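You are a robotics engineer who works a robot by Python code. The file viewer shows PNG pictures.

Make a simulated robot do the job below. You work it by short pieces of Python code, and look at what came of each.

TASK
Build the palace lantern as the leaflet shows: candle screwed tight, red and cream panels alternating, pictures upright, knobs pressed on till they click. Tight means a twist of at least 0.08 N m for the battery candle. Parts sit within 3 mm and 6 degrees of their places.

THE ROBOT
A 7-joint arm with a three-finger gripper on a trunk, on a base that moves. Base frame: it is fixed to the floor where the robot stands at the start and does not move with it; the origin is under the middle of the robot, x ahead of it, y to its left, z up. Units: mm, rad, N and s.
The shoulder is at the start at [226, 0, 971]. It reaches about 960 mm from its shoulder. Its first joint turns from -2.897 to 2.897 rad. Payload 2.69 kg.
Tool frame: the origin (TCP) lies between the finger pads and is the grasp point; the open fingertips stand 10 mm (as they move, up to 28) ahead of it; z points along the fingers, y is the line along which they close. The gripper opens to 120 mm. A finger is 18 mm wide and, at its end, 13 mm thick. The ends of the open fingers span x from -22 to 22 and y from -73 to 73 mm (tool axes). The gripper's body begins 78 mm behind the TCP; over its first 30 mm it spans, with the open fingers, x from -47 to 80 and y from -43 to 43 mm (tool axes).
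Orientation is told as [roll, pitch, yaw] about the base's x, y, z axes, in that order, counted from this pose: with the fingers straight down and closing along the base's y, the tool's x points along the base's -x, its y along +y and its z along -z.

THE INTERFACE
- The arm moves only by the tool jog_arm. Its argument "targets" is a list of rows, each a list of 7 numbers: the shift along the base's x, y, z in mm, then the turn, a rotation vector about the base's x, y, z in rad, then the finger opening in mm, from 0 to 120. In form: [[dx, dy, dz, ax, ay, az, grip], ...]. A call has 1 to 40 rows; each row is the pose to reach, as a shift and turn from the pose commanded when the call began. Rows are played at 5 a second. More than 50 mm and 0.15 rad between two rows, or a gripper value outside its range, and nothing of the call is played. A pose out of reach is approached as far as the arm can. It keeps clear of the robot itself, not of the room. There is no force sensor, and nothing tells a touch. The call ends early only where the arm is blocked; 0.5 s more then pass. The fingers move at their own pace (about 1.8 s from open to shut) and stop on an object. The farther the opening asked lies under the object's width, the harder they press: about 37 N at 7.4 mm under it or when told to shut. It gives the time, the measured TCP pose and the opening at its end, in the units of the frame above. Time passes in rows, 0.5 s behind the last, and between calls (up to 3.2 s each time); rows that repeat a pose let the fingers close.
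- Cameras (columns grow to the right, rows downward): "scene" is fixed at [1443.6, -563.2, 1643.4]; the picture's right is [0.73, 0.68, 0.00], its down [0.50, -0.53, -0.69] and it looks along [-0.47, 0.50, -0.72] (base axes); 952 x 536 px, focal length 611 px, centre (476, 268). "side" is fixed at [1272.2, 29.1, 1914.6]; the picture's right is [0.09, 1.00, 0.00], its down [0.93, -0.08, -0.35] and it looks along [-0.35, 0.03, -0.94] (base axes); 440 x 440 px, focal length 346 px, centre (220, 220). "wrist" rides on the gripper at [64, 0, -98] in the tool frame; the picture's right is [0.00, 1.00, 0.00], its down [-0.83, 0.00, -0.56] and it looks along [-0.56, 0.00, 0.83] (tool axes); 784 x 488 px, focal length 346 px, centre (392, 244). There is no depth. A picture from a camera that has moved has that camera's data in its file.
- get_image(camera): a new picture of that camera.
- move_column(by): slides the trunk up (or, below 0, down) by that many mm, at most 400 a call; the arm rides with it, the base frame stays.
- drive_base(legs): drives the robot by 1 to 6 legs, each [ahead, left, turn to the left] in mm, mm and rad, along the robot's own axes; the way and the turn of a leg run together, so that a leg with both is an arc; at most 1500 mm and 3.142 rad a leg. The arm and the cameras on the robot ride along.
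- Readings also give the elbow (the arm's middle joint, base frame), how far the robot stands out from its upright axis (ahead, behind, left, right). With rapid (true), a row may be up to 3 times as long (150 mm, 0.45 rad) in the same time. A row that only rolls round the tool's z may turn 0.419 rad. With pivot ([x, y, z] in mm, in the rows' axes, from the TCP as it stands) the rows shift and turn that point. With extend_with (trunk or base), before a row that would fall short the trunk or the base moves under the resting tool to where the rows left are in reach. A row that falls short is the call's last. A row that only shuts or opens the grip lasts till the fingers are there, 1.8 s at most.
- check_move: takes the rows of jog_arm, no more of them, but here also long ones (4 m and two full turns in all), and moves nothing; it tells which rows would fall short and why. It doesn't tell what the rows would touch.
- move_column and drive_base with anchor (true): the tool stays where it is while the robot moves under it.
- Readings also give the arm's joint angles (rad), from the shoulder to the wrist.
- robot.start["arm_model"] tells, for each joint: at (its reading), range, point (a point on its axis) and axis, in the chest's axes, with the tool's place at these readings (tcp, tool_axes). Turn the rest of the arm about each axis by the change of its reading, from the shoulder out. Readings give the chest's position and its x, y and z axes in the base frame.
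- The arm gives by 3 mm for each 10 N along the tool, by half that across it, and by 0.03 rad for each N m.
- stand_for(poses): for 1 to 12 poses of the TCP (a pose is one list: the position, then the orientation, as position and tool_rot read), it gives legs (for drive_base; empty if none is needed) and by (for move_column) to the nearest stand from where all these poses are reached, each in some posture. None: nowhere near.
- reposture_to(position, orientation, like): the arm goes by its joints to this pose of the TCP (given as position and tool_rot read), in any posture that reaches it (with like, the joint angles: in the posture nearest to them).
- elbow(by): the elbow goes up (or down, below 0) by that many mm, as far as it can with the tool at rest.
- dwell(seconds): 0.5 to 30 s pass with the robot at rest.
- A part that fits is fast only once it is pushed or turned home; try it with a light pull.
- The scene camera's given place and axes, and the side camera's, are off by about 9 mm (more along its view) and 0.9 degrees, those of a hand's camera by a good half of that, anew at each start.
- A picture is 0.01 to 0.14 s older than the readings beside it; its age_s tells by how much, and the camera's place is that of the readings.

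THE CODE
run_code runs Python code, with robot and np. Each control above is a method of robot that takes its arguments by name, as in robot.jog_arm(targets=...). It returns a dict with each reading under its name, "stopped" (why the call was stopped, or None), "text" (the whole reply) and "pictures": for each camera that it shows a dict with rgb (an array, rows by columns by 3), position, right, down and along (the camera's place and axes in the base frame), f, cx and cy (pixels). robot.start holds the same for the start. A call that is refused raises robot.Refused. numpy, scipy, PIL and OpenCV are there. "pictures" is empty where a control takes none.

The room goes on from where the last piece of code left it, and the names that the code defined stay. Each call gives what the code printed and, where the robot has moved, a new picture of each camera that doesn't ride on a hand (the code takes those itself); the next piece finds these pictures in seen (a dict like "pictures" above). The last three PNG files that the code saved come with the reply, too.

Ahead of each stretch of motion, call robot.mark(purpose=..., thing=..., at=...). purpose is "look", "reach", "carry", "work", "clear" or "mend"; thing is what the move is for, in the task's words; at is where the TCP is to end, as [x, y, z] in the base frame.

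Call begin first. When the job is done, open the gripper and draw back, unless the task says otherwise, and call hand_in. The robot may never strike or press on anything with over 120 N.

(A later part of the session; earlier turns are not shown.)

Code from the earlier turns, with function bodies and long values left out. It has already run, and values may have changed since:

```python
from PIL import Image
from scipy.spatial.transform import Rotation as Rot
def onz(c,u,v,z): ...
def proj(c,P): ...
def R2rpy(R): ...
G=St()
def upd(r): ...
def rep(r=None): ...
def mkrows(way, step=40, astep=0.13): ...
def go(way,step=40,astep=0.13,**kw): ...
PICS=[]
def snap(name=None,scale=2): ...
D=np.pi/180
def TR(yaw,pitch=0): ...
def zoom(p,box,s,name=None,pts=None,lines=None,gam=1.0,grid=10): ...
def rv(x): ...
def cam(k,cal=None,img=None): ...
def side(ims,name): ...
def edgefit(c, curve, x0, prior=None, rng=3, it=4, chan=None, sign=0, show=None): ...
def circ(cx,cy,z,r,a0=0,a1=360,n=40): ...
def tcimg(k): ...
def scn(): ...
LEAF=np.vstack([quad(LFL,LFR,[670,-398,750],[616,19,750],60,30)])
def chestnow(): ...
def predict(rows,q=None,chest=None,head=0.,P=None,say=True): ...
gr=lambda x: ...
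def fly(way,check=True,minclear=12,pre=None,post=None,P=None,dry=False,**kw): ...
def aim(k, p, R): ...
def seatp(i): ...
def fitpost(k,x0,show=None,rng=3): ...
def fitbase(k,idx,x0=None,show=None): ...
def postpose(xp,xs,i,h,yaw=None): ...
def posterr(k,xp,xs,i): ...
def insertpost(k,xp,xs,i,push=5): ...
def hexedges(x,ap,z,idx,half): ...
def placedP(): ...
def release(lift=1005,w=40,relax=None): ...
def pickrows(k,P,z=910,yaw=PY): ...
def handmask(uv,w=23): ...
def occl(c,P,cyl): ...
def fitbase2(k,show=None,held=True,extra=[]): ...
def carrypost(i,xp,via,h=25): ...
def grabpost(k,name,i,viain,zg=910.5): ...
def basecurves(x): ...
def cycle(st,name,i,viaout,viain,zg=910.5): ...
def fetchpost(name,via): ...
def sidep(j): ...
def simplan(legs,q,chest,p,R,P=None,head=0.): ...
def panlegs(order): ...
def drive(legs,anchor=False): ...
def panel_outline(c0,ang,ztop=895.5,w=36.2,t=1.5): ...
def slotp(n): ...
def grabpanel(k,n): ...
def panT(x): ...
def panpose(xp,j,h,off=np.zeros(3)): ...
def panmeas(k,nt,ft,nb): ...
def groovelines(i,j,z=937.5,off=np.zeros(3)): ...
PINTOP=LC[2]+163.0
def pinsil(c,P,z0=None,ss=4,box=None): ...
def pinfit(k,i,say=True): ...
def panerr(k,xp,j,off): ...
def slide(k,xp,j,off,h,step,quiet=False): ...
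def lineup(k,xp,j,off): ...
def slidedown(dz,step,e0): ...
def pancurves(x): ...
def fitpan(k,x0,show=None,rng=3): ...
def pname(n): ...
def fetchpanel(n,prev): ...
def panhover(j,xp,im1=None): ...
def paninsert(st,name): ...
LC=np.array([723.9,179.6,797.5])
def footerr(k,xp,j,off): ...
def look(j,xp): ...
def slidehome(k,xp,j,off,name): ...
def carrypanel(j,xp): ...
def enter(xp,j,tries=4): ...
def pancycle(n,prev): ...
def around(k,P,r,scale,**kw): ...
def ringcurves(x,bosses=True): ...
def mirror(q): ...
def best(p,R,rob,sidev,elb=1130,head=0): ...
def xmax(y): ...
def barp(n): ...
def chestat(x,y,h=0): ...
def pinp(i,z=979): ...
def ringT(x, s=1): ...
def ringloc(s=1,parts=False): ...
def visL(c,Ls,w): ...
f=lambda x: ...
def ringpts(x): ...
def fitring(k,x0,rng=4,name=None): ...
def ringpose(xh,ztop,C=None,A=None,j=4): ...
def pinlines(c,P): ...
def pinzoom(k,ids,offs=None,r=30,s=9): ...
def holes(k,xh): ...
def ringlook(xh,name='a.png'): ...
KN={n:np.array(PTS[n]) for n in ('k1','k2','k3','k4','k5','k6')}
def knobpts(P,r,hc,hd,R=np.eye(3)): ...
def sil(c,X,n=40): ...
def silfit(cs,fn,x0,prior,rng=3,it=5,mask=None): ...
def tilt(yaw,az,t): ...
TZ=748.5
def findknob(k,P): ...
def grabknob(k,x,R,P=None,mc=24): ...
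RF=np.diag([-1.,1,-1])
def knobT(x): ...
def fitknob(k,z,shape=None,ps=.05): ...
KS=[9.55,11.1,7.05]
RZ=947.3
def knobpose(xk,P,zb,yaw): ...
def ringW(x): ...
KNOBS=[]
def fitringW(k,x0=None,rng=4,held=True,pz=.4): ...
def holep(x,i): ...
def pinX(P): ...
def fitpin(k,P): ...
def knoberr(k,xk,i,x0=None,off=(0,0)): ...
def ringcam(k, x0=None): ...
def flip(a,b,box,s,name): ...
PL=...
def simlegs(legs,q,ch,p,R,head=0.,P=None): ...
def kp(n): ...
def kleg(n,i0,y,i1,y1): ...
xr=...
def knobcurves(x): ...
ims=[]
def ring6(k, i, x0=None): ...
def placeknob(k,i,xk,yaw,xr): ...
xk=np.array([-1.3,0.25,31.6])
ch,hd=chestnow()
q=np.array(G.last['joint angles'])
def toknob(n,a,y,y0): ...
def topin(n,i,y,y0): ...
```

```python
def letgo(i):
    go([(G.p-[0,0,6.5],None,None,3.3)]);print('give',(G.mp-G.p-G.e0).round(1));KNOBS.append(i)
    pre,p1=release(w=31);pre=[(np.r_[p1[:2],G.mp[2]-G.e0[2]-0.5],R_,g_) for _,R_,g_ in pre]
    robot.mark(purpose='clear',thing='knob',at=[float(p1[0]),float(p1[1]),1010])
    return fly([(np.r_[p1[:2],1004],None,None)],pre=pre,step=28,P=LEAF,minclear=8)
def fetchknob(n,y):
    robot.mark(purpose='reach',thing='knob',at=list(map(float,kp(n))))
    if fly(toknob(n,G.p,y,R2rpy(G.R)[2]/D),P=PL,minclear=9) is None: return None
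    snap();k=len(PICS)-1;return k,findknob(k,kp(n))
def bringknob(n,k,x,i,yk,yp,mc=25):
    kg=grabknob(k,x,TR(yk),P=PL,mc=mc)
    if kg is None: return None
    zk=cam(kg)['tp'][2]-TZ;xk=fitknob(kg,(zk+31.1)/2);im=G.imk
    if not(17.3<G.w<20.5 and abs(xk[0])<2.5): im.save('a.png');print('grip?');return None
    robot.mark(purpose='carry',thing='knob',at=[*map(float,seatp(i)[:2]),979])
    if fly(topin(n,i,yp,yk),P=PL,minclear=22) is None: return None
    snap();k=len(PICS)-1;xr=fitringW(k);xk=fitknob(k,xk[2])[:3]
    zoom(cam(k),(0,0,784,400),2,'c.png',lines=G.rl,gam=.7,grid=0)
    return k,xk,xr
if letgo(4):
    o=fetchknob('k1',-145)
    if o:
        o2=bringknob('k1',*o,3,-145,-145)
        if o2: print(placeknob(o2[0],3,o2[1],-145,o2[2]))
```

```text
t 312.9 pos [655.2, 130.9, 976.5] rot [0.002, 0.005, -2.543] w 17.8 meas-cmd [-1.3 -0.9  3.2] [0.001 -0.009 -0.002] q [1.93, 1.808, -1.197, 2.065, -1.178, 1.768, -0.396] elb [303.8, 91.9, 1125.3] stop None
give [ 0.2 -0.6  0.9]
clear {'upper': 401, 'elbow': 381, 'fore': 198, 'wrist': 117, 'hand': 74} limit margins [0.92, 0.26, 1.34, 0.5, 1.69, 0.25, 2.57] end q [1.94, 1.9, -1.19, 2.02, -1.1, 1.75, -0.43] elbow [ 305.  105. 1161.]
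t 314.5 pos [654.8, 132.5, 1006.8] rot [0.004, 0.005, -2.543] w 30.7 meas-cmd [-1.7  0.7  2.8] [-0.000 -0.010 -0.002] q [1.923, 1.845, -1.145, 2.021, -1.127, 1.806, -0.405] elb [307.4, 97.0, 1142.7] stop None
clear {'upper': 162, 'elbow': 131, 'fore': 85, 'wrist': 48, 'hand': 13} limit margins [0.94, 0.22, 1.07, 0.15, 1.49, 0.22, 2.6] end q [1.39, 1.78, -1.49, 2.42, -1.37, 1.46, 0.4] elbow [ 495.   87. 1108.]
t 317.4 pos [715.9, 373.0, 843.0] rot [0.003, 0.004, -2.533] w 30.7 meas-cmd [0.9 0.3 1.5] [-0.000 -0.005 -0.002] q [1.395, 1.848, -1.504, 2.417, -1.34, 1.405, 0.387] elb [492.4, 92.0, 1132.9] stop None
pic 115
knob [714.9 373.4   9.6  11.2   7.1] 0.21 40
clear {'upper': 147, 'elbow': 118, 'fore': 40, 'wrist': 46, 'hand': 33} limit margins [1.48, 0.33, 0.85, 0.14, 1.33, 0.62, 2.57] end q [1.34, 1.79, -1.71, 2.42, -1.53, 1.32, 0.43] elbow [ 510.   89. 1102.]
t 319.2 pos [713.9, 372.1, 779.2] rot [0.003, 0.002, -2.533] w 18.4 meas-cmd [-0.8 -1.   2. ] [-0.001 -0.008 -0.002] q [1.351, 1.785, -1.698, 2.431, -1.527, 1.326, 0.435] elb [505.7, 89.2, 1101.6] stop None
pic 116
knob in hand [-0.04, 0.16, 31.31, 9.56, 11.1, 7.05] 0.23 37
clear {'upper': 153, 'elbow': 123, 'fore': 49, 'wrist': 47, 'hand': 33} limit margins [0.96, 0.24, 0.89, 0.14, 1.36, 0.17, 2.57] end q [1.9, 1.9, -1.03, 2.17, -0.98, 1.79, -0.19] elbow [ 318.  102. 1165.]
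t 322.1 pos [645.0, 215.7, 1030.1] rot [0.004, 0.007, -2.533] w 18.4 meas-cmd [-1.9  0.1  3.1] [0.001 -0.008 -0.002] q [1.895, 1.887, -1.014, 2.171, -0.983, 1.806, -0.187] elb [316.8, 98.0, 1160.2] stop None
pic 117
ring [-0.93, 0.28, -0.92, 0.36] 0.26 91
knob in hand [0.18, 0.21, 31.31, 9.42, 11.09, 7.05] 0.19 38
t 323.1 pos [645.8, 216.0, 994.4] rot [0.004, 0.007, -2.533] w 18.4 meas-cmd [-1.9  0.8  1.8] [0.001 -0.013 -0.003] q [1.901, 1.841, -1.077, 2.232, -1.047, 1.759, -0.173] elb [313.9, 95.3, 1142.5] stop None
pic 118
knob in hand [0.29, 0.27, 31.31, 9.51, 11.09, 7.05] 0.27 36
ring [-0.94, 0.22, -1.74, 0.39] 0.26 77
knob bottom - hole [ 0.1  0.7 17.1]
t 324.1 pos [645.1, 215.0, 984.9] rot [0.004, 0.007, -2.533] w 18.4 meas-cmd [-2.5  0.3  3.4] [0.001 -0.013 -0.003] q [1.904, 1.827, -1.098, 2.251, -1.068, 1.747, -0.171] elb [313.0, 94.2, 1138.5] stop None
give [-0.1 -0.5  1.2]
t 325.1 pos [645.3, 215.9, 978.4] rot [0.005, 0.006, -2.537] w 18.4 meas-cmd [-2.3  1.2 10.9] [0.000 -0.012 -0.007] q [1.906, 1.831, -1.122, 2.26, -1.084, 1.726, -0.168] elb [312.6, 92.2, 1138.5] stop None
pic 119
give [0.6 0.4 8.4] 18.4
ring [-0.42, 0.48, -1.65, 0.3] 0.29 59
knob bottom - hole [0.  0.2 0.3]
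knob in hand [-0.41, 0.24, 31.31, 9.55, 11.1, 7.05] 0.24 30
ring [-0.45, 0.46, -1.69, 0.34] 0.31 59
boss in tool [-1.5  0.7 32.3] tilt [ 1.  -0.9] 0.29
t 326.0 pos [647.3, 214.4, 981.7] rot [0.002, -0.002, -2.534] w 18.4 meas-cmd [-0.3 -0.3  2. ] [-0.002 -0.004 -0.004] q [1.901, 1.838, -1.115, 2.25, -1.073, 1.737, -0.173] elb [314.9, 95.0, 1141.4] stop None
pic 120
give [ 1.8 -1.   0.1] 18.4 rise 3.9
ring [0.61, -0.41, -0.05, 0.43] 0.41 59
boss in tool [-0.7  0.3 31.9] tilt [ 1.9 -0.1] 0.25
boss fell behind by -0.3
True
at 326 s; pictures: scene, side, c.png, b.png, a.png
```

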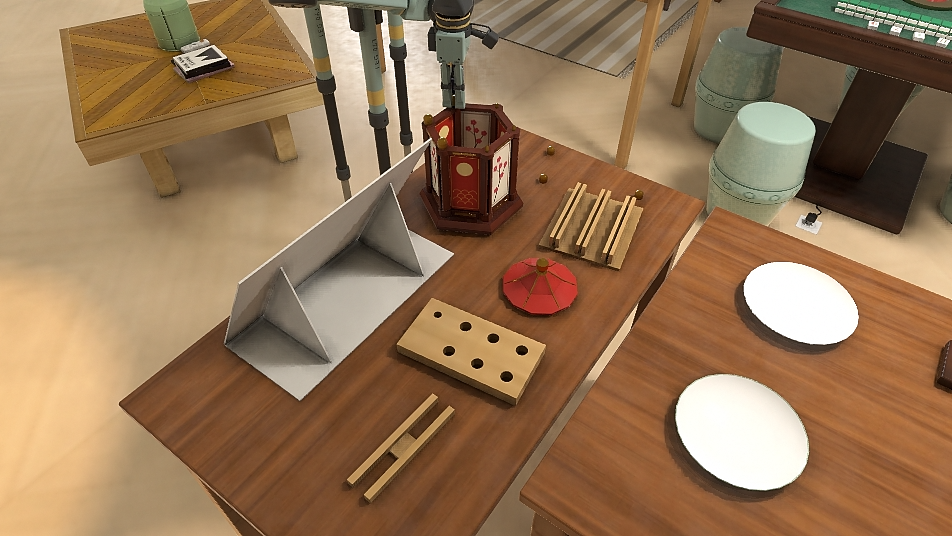

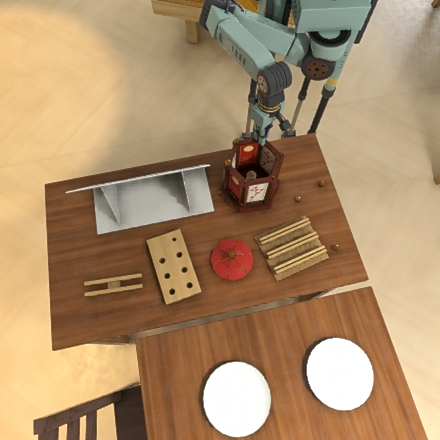

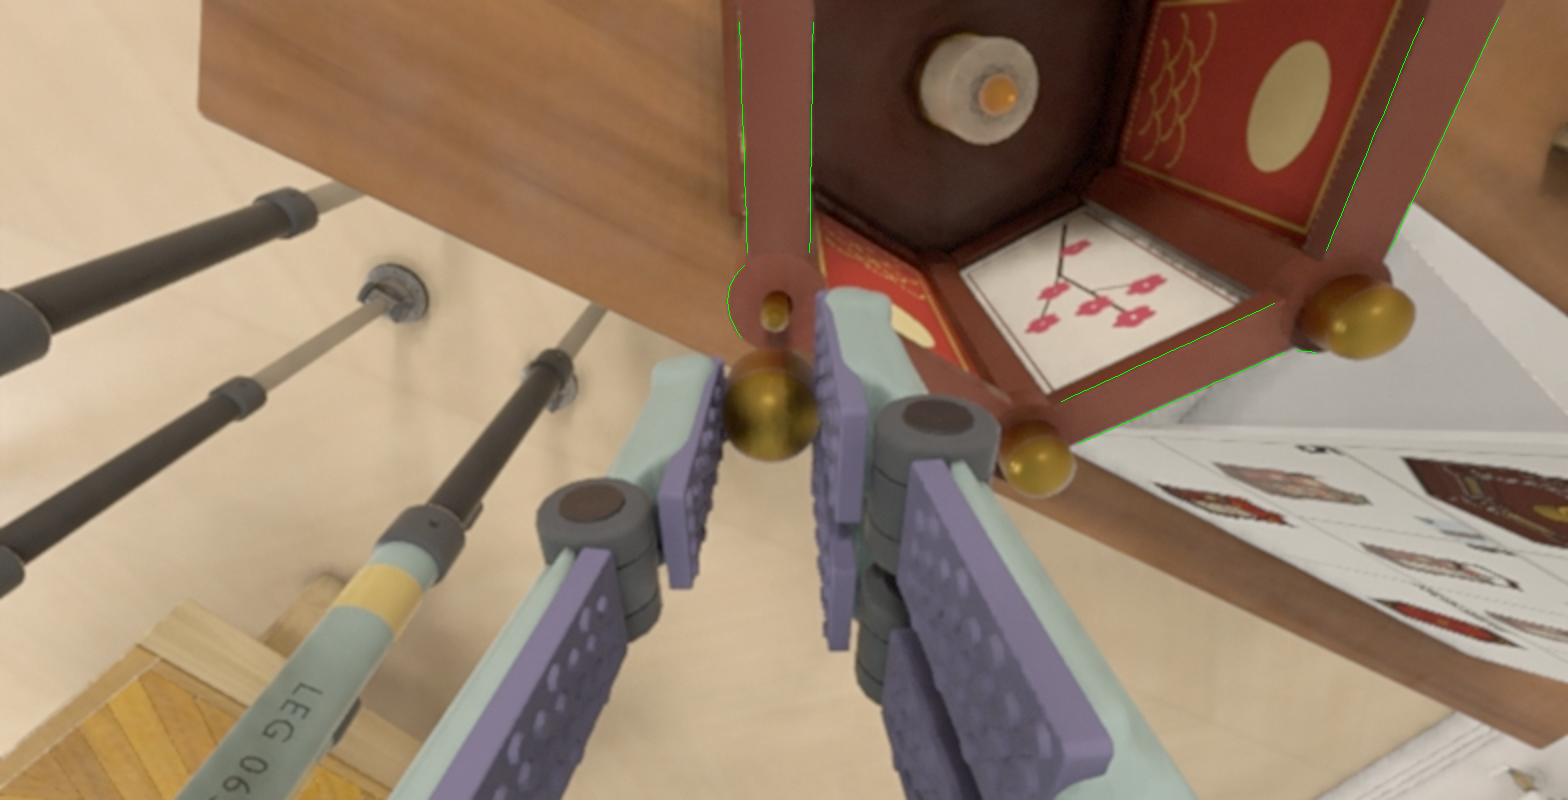

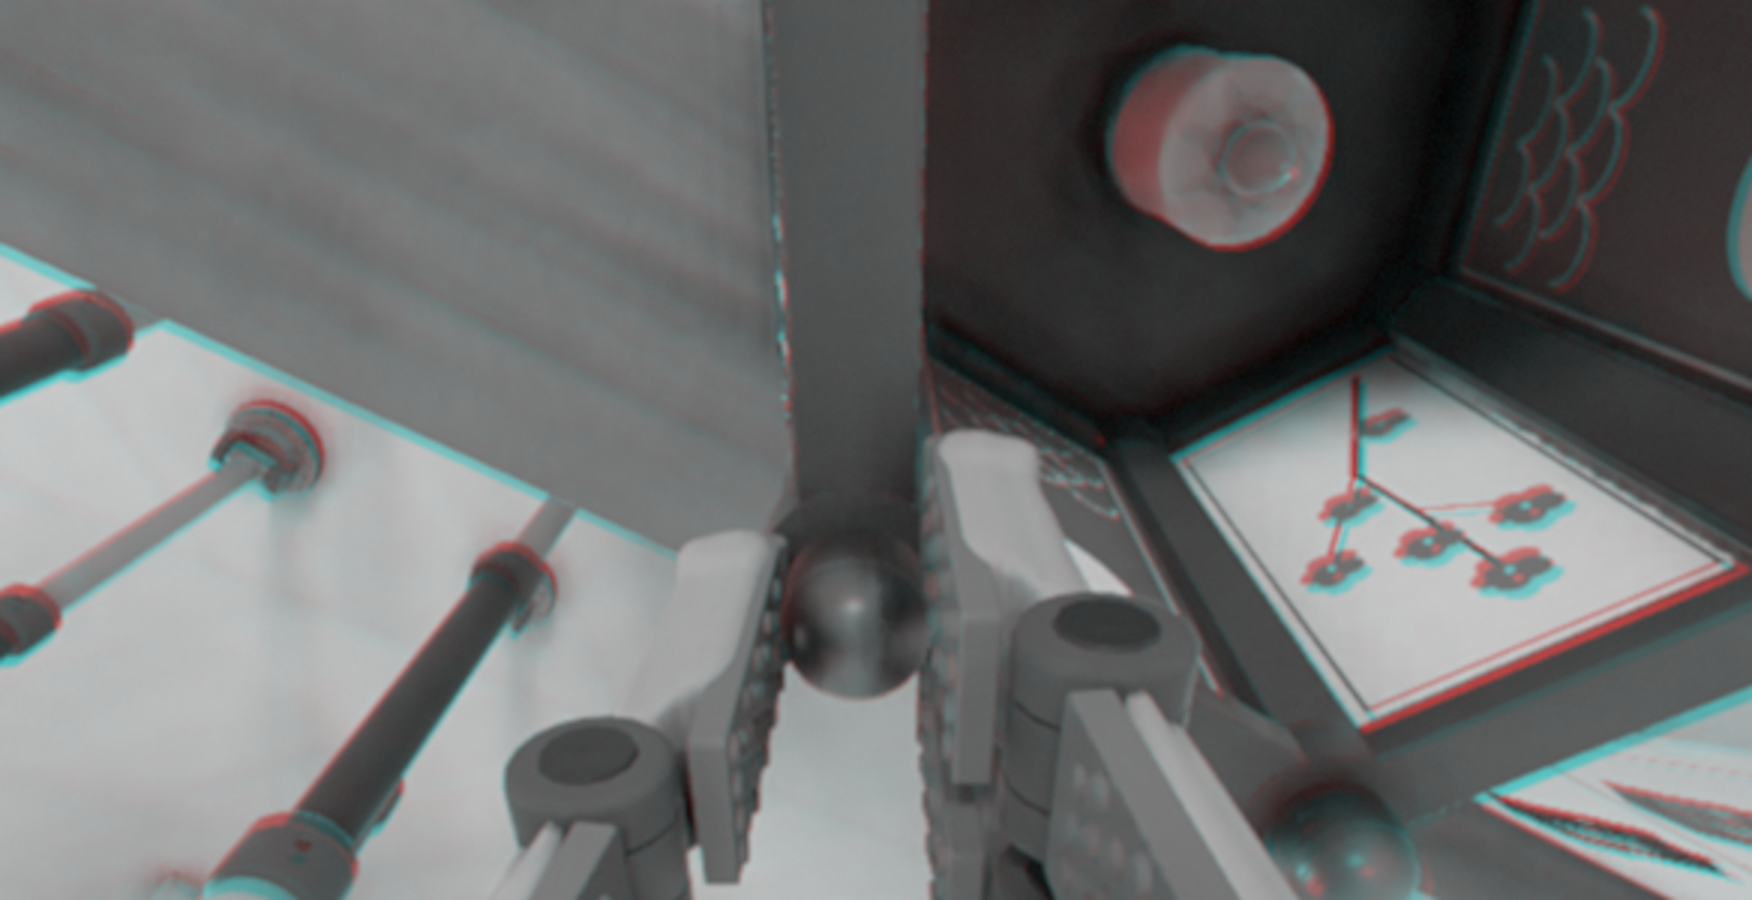

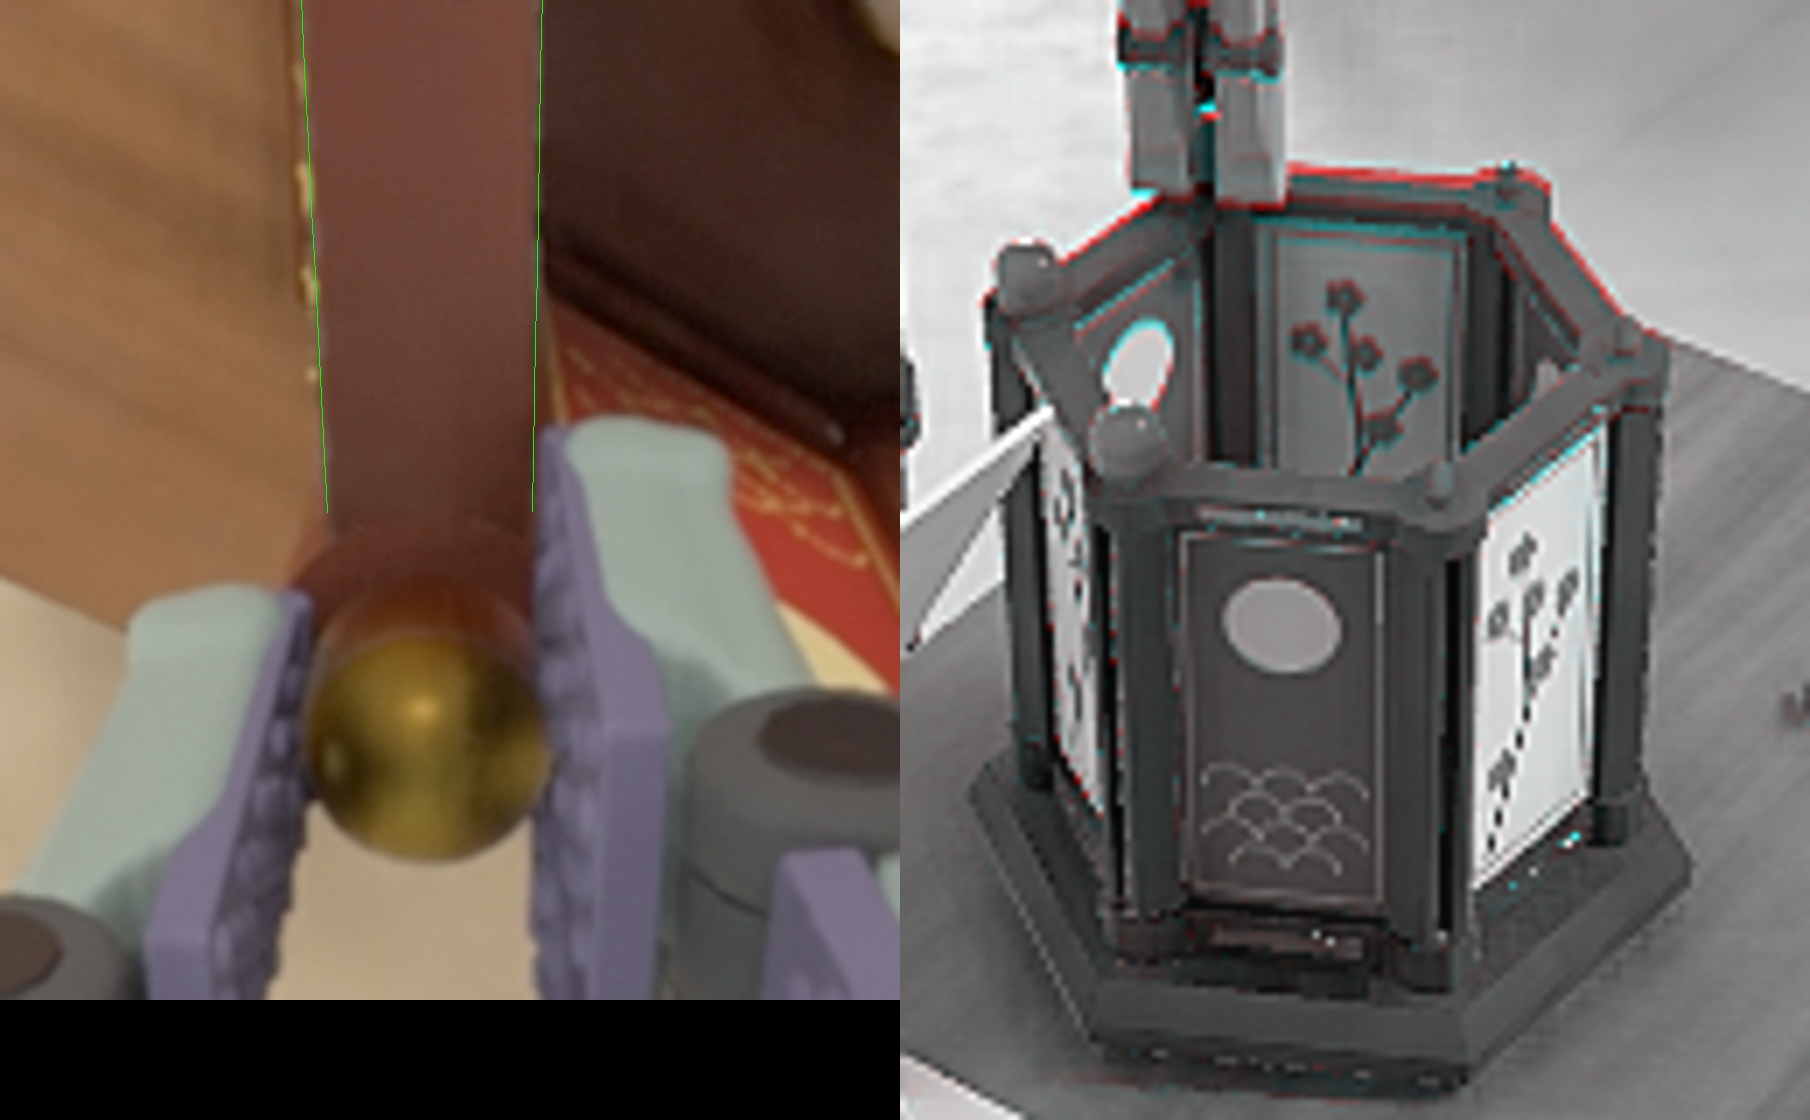

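```python
if letgo(3):
    o=fetchknob('k2',-145)
    if o:
        o2=bringknob('k2',*o,2,-145,-145)
        if o2: print(placeknob(o2[0],2,o2[1],-145,o2[2]))
```

```text
t 326.8 pos [647.0, 214.9, 978.2] rot [0.003, -0.002, -2.534] w 18.4 meas-cmd [-0.6  0.2  5. ] [-0.003 -0.005 -0.004] q [1.902, 1.833, -1.122, 2.258, -1.08, 1.731, -0.169] elb [311.7, 91.4, 1139.1] stop None
give [ 1.8 -0.6  2.8]
clear {'upper': 399, 'elbow': 378, 'fore': 244, 'wrist': 180, 'hand': 148} limit margins [0.96, 0.27, 1.42, 0.31, 1.78, 0.27, 2.8] end q [1.91, 1.89, -1.09, 2.21, -1.02, 1.74, -0.2] elbow [ 314.  102. 1162.]
t 328.4 pos [646.0, 215.1, 1006.7] rot [0.003, 0.0, -2.534] w 31.0 meas-cmd [-1.6  0.4  2.7] [-0.002 -0.006 -0.004] q [1.897, 1.866, -1.065, 2.21, -1.025, 1.772, -0.178] elb [318.5, 100.4, 1152.3] stop None
clear {'upper': 112, 'elbow': 90, 'fore': 90, 'wrist': 119, 'hand': 19} limit margins [0.97, 0.21, 1.05, 0.2, 1.48, 0.25, 2.4] end q [1.13, 1.78, -1.51, 2.37, -1.38, 1.46, 0.6] elbow [ 577.  122. 1109.]
t 331.3 pos [733.8, 445.0, 844.7] rot [0.004, 0.003, -2.534] w 31.0 meas-cmd [-0.6 -1.   3.2] [-0.002 -0.005 -0.003] q [1.138, 1.806, -1.503, 2.374, -1.361, 1.445, 0.607] elb [574.6, 122.8, 1121.2] stop None
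pic 121
knob [734.3 446.8   9.5  11.2   7.1] 0.22 37
clear {'upper': 85, 'elbow': 56, 'fore': 44, 'wrist': 121, 'hand': 105} limit margins [1.73, 0.37, 0.87, 0.19, 1.32, 0.58, 2.37] end q [1.1, 1.74, -1.7, 2.37, -1.54, 1.36, 0.63] elbow [ 590.  124. 1086.]
t 333.0 pos [734.0, 446.2, 779.5] rot [0.001, 0.001, -2.534] w 18.7 meas-cmd [-1.4 -0.6  3.1] [-0.001 -0.006 -0.004] q [1.098, 1.74, -1.691, 2.381, -1.541, 1.367, 0.642] elb [590.7, 123.4, 1089.2] stop None
pic 122
knob in hand [-0.45, -0.03, 31.11, 9.6, 11.1, 7.05] 0.24 39
clear {'upper': 91, 'elbow': 62, 'fore': 52, 'wrist': 122, 'hand': 34} limit margins [1.25, 0.25, 0.9, 0.19, 1.35, 0.18, 2.37] end q [1.61, 1.91, -1.08, 2.08, -1.02, 1.79, -0.01] elbow [ 413.   93. 1165.]
t 335.9 pos [714.4, 263.0, 1029.6] rot [0.004, 0.003, -2.533] w 18.7 meas-cmd [-2.2 -1.3  2.6] [-0.002 -0.005 -0.002] q [1.609, 1.894, -1.065, 2.086, -1.03, 1.813, 0.002] elb [415.6, 91.7, 1159.4] stop None
pic 123
ring [0.27, -0.23, -1.52, 0.06] 0.26 150
knob in hand [-0.25, -0.05, 31.11, 9.55, 11.1, 7.05] 0.38 33
t 336.9 pos [715.6, 263.4, 994.9] rot [0.004, 0.003, -2.533] w 18.7 meas-cmd [-2.8 -1.4  2.1] [-0.002 -0.007 -0.002] q [1.611, 1.852, -1.127, 2.142, -1.089, 1.765, 0.017] elb [414.0, 84.8, 1145.3] stop None
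pic 124
knob in hand [-0.39, -0.02, 31.11, 9.62, 11.1, 7.05] 0.25 37
ring [-0.76, -0.35, -1.21, 0.02] 0.48 144
knob bottom - hole [ 0.4  0.1 17.4]
t 337.7 pos [716.9, 263.5, 983.8] rot [0.003, 0.003, -2.533] w 18.7 meas-cmd [-1.2 -1.2  2.4] [-0.002 -0.007 -0.002] q [1.613, 1.838, -1.15, 2.161, -1.11, 1.749, 0.023] elb [415.7, 82.8, 1141.2] stop None
give [ 0.8 -0.7 -0. ]
t 338.9 pos [718.4, 265.6, 977.7] rot [0.008, 0.008, -2.534] w 18.7 meas-cmd [ 0.3  0.9 10.3] [-0.003 -0.014 -0.003] q [1.613, 1.829, -1.162, 2.173, -1.127, 1.737, 0.028] elb [414.5, 82.5, 1137.3] stop None
pic 125
give [1.8 2.1 8. ] 18.7
ring [1.46, 1.37, -1.37, -0.37] 0.34 129
knob bottom - hole [-0.7  0.4  0.1]
knob in hand [-0.49, -0.0, 31.11, 9.62, 11.11, 7.05] 0.24 35
ring [1.46, 1.35, -1.41, -0.38] 0.3 128
boss in tool [ 0.1  0.7 31.5] tilt [0.1 0.3] 0.28
t 339.9 pos [716.3, 265.7, 980.4] rot [0.007, 0.005, -2.534] w 18.7 meas-cmd [-1.8  1.   1.2] [-0.004 -0.010 -0.003] q [1.616, 1.834, -1.152, 2.171, -1.117, 1.744, 0.026] elb [410.2, 83.2, 1135.0] stop None
pic 126
give [ 0.6  1.4 -0.7] 18.7 rise 3.1
ring [0.79, 0.22, 0.15, -0.77] 0.48 115
boss in tool [-0.2  0.5 31.1] tilt [ 1.  -0.8] 0.39
boss fell behind by -0.4
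True
at 340 s; pictures: scene, side, c.png, b.png, a.png
```

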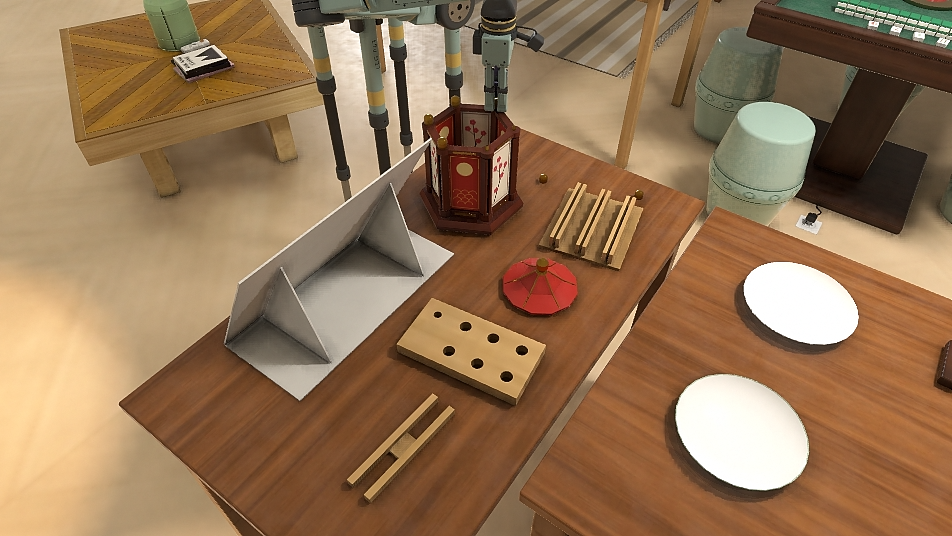

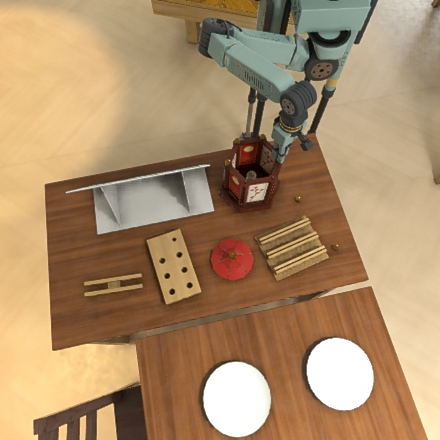

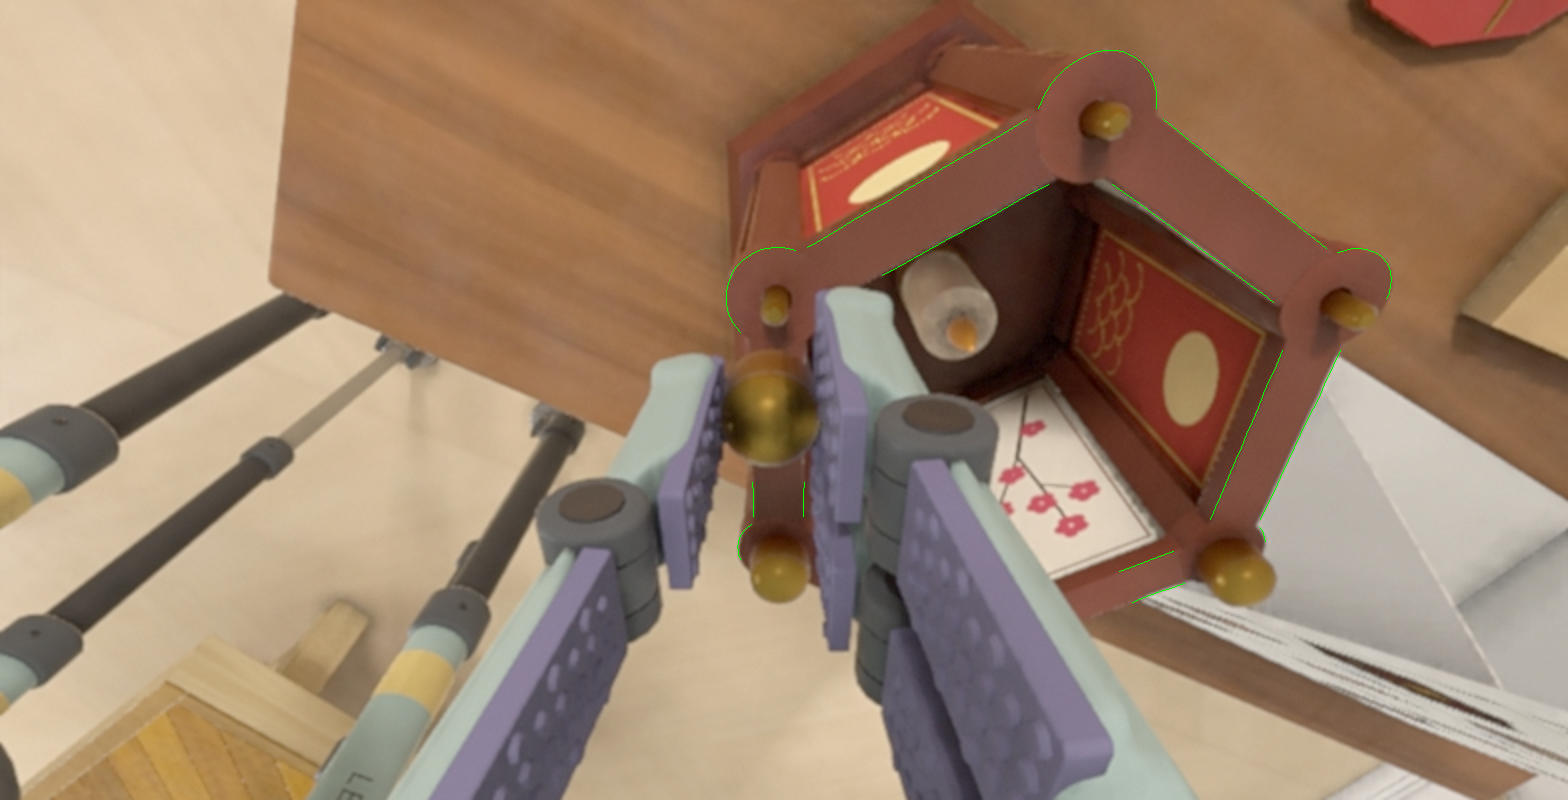

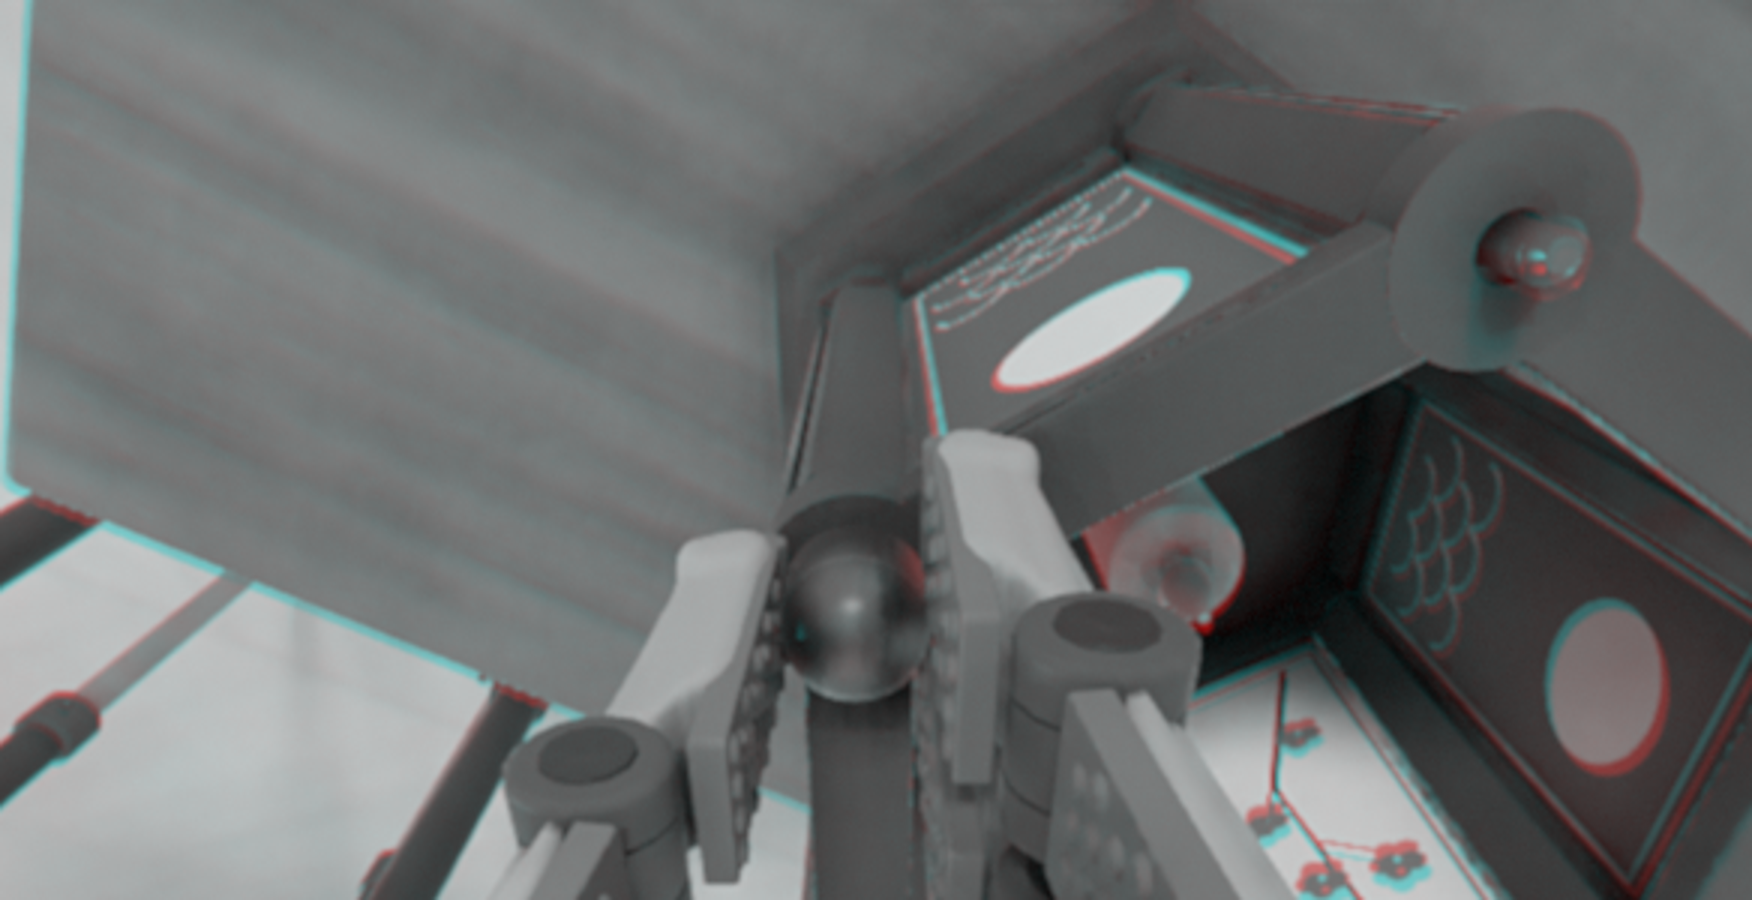

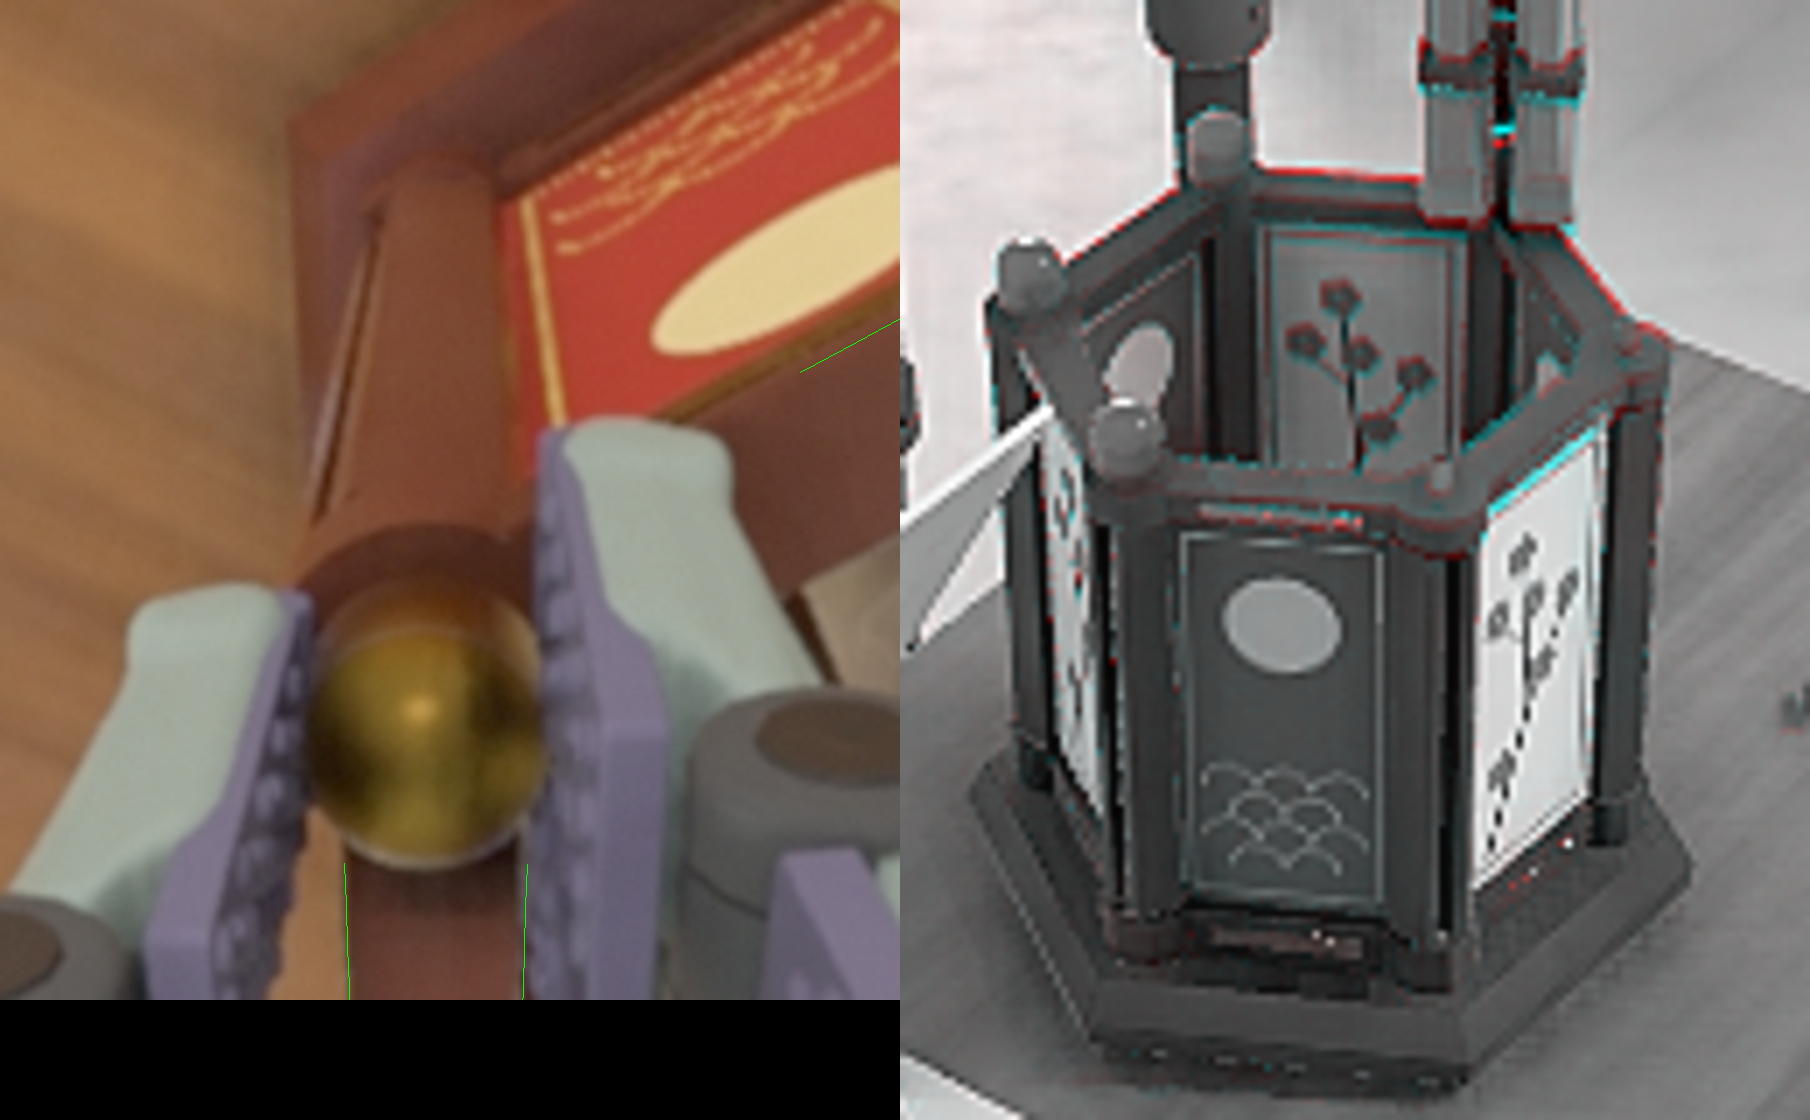

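```python
if letgo(2):
    o=fetchknob('k3',-115)
    if o:
        k,x=o;G.imk.save('a.png');predict(mkrows([(kp('k3'),None,None)],step=22),P=PL)
```

```text
t 340.5 pos [716.9, 264.3, 978.7] rot [0.003, 0.006, -2.533] w 18.7 meas-cmd [-1.2 -0.4  6. ] [0.000 -0.009 -0.002] q [1.616, 1.831, -1.159, 2.175, -1.124, 1.738, 0.026] elb [413.0, 83.0, 1137.7] stop None
give [0.8 0.1 3.6]
clear {'upper': 323, 'elbow': 290, 'fore': 233, 'wrist': 198, 'hand': 178} limit margins [1.24, 0.27, 1.38, 0.39, 1.74, 0.26, 2.98] end q [1.62, 1.9, -1.14, 2.12, -1.06, 1.74, -0.01] elbow [ 412.   90. 1161.]
t 342.3 pos [716.1, 265.9, 1006.7] rot [0.004, 0.007, -2.534] w 31.3 meas-cmd [-2.   1.2  2.7] [-0.000 -0.010 -0.003] q [1.611, 1.866, -1.103, 2.128, -1.07, 1.78, 0.016] elb [414.4, 84.5, 1149.6] stop None
clear {'upper': 120, 'elbow': 87, 'fore': 69, 'wrist': 52, 'hand': 19} limit margins [1.26, 0.24, 1.05, 0.39, 1.44, 0.24, 2.74] end q [1.28, 1.71, -1.51, 2.17, -1.42, 1.54, -0.25] elbow [ 533.   95. 1084.]
t 344.5 pos [788.7, 350.0, 842.7] rot [-0.001, 0.003, -2.015] w 31.3 meas-cmd [-0.6 -0.3  1.2] [0.003 -0.000 -0.008] q [1.278, 1.689, -1.491, 2.175, -1.428, 1.567, -0.243] elb [534.1, 95.1, 1075.1] stop None
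pic 127
knob [789.3 350.7   9.5  10.8   7. ] 0.24 43
clear {'upper': 92, 'elbow': 64, 'fore': 13, 'wrist': 51, 'hand': 48} limit margins [1.59, 0.49, 0.93, 0.38, 1.29, 0.45, 2.76] end q [1.27, 1.62, -1.64, 2.18, -1.57, 1.49, -0.24] elbow [ 537.   92. 1045.]
at 345 s; pictures: scene, side, a.png
```

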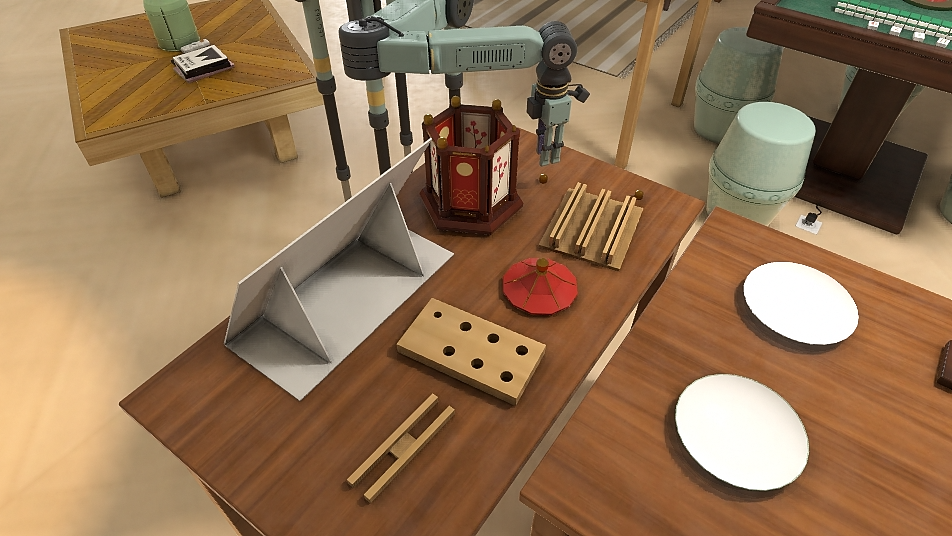

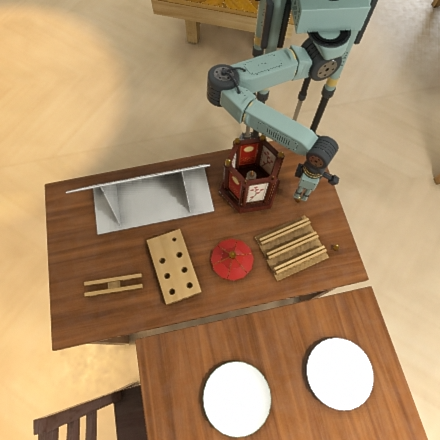

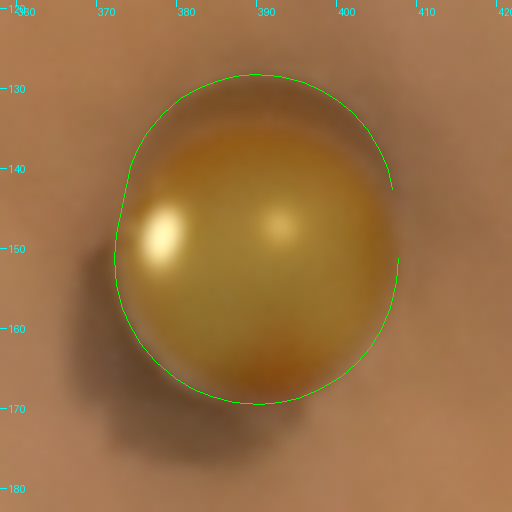

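```python
def raiseelbow(by):
    r=upd(robot.elbow(by=by));rep();return r
raiseelbow(62)
snap();k=len(PICS)-1;x=findknob(k,kp('k3'))
o2=bringknob('k3',k,x,1,-115,-85,mc=24)
if o2: print(placeknob(o2[0],1,o2[1],-85,o2[2]))
```

```text
t 345.5 pos [788.7, 349.6, 843.2] rot [0.001, 0.005, -2.015] w 31.3 meas-cmd [-0.6 -0.7  1.7] [0.004 -0.003 -0.008] q [1.286, 1.855, -1.571, 2.175, -1.335, 1.407, -0.274] elb [528.6, 104.8, 1129.6] stop None
pic 128
knob [789.5 350.6   9.4  10.9   7. ] 0.22 42
clear {'upper': 123, 'elbow': 91, 'fore': 28, 'wrist': 51, 'hand': 48} limit margins [1.59, 0.32, 0.83, 0.39, 1.38, 0.61, 2.73] end q [1.24, 1.79, -1.73, 2.18, -1.48, 1.32, -0.25] elbow [ 543.  103. 1100.]
t 347.2 pos [790.0, 350.4, 779.9] rot [0.001, 0.0, -2.004] w 18.1 meas-cmd [-0.4 -0.3  2.8] [0.003 -0.004 -0.002] q [1.25, 1.782, -1.723, 2.182, -1.484, 1.328, -0.248] elb [544.0, 97.0, 1099.3] stop None
pic 129
knob in hand [-0.38, 0.23, 31.03, 9.56, 11.1, 7.05] 0.18 38
clear {'upper': 128, 'elbow': 96, 'fore': 36, 'wrist': 52, 'hand': 34} limit margins [1.41, 0.24, 0.86, 0.39, 1.4, 0.17, 1.81] end q [1.45, 1.93, -1.22, 1.82, -1.13, 1.8, -1.19] elbow [ 469.  100. 1165.]
t 350.0 pos [790.9, 227.5, 1030.2] rot [0.002, 0.006, -1.489] w 0.3 meas-cmd [-2.7 -0.8  3.2] [0.006 -0.001 -0.005] q [1.426, 1.859, -1.168, 1.82, -1.171, 1.866, -1.155] elb [477.0, 94.7, 1145.0] stop None
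pic 130
ring [-0.67, -0.0, -0.61, 0.45] 0.48 132
knob in hand [-0.09, 0.69, 31.03, 9.55, 11.1, 7.05] 0.06 12
t 351.0 pos [791.7, 229.5, 993.3] rot [0.002, 0.006, -1.489] w 0.3 meas-cmd [-2.2  0.6  0.8] [0.010 -0.002 -0.008] q [1.457, 1.871, -1.255, 1.88, -1.176, 1.761, -1.161] elb [467.7, 91.1, 1146.4] stop None
pic 131
knob in hand [-0.41, 0.75, 31.03, 9.55, 11.1, 7.05] 0.14 17
ring [-0.54, 0.02, -1.43, 0.5] 0.46 109
knob bottom - hole [ 0.4  0.7 16.7]
t 351.9 pos [792.1, 229.4, 985.5] rot [0.002, 0.006, -1.489] w 0.3 meas-cmd [-1.6  1.   3.7] [0.010 -0.002 -0.008] q [1.463, 1.859, -1.267, 1.894, -1.192, 1.749, -1.159] elb [465.3, 90.8, 1144.0] stop None
give [0.1 0.2 1.9]
t 353.0 pos [790.9, 229.7, 974.0] rot [0.004, 0.004, -1.489] w 0.3 meas-cmd [-2.8  1.3  6.2] [0.008 -0.005 -0.008] q [1.464, 1.843, -1.285, 1.913, -1.211, 1.733, -1.152] elb [468.2, 86.7, 1135.9] stop None
pic 132
give [-1.2  1.2  4.2] 0.3
ring [0.47, 1.56, -0.99, -0.11] 0.39 93
knob bottom - hole [-2.6  0.5 -4. ]
knob in hand [0.09, 0.6, 31.03, 9.55, 11.1, 7.05] 0.16 16
ring [0.42, 1.55, -1.03, -0.11] 0.42 94
boss in tool [-1.   2.6 28.5] tilt [-0.4  0.1] 0.3
t 354.1 pos [793.0, 229.5, 980.9] rot [0.002, 0.006, -1.489] w 0.3 meas-cmd [-0.7  1.1  3.3] [0.010 -0.002 -0.008] q [1.463, 1.852, -1.274, 1.901, -1.199, 1.744, -1.157] elb [468.5, 90.8, 1140.8] stop None
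pic 133
give [ 0.5 -0.   1.3] 0.3 rise 7.0
ring [1.43, 0.63, -1.13, -0.33] 0.3 101
boss in tool [-1.1  2.4 34.9] tilt [-0.3 -0.1] 0.31
boss fell behind by 6.4
True
at 354 s; pictures: scene, side, c.png, b.png, a.png
```

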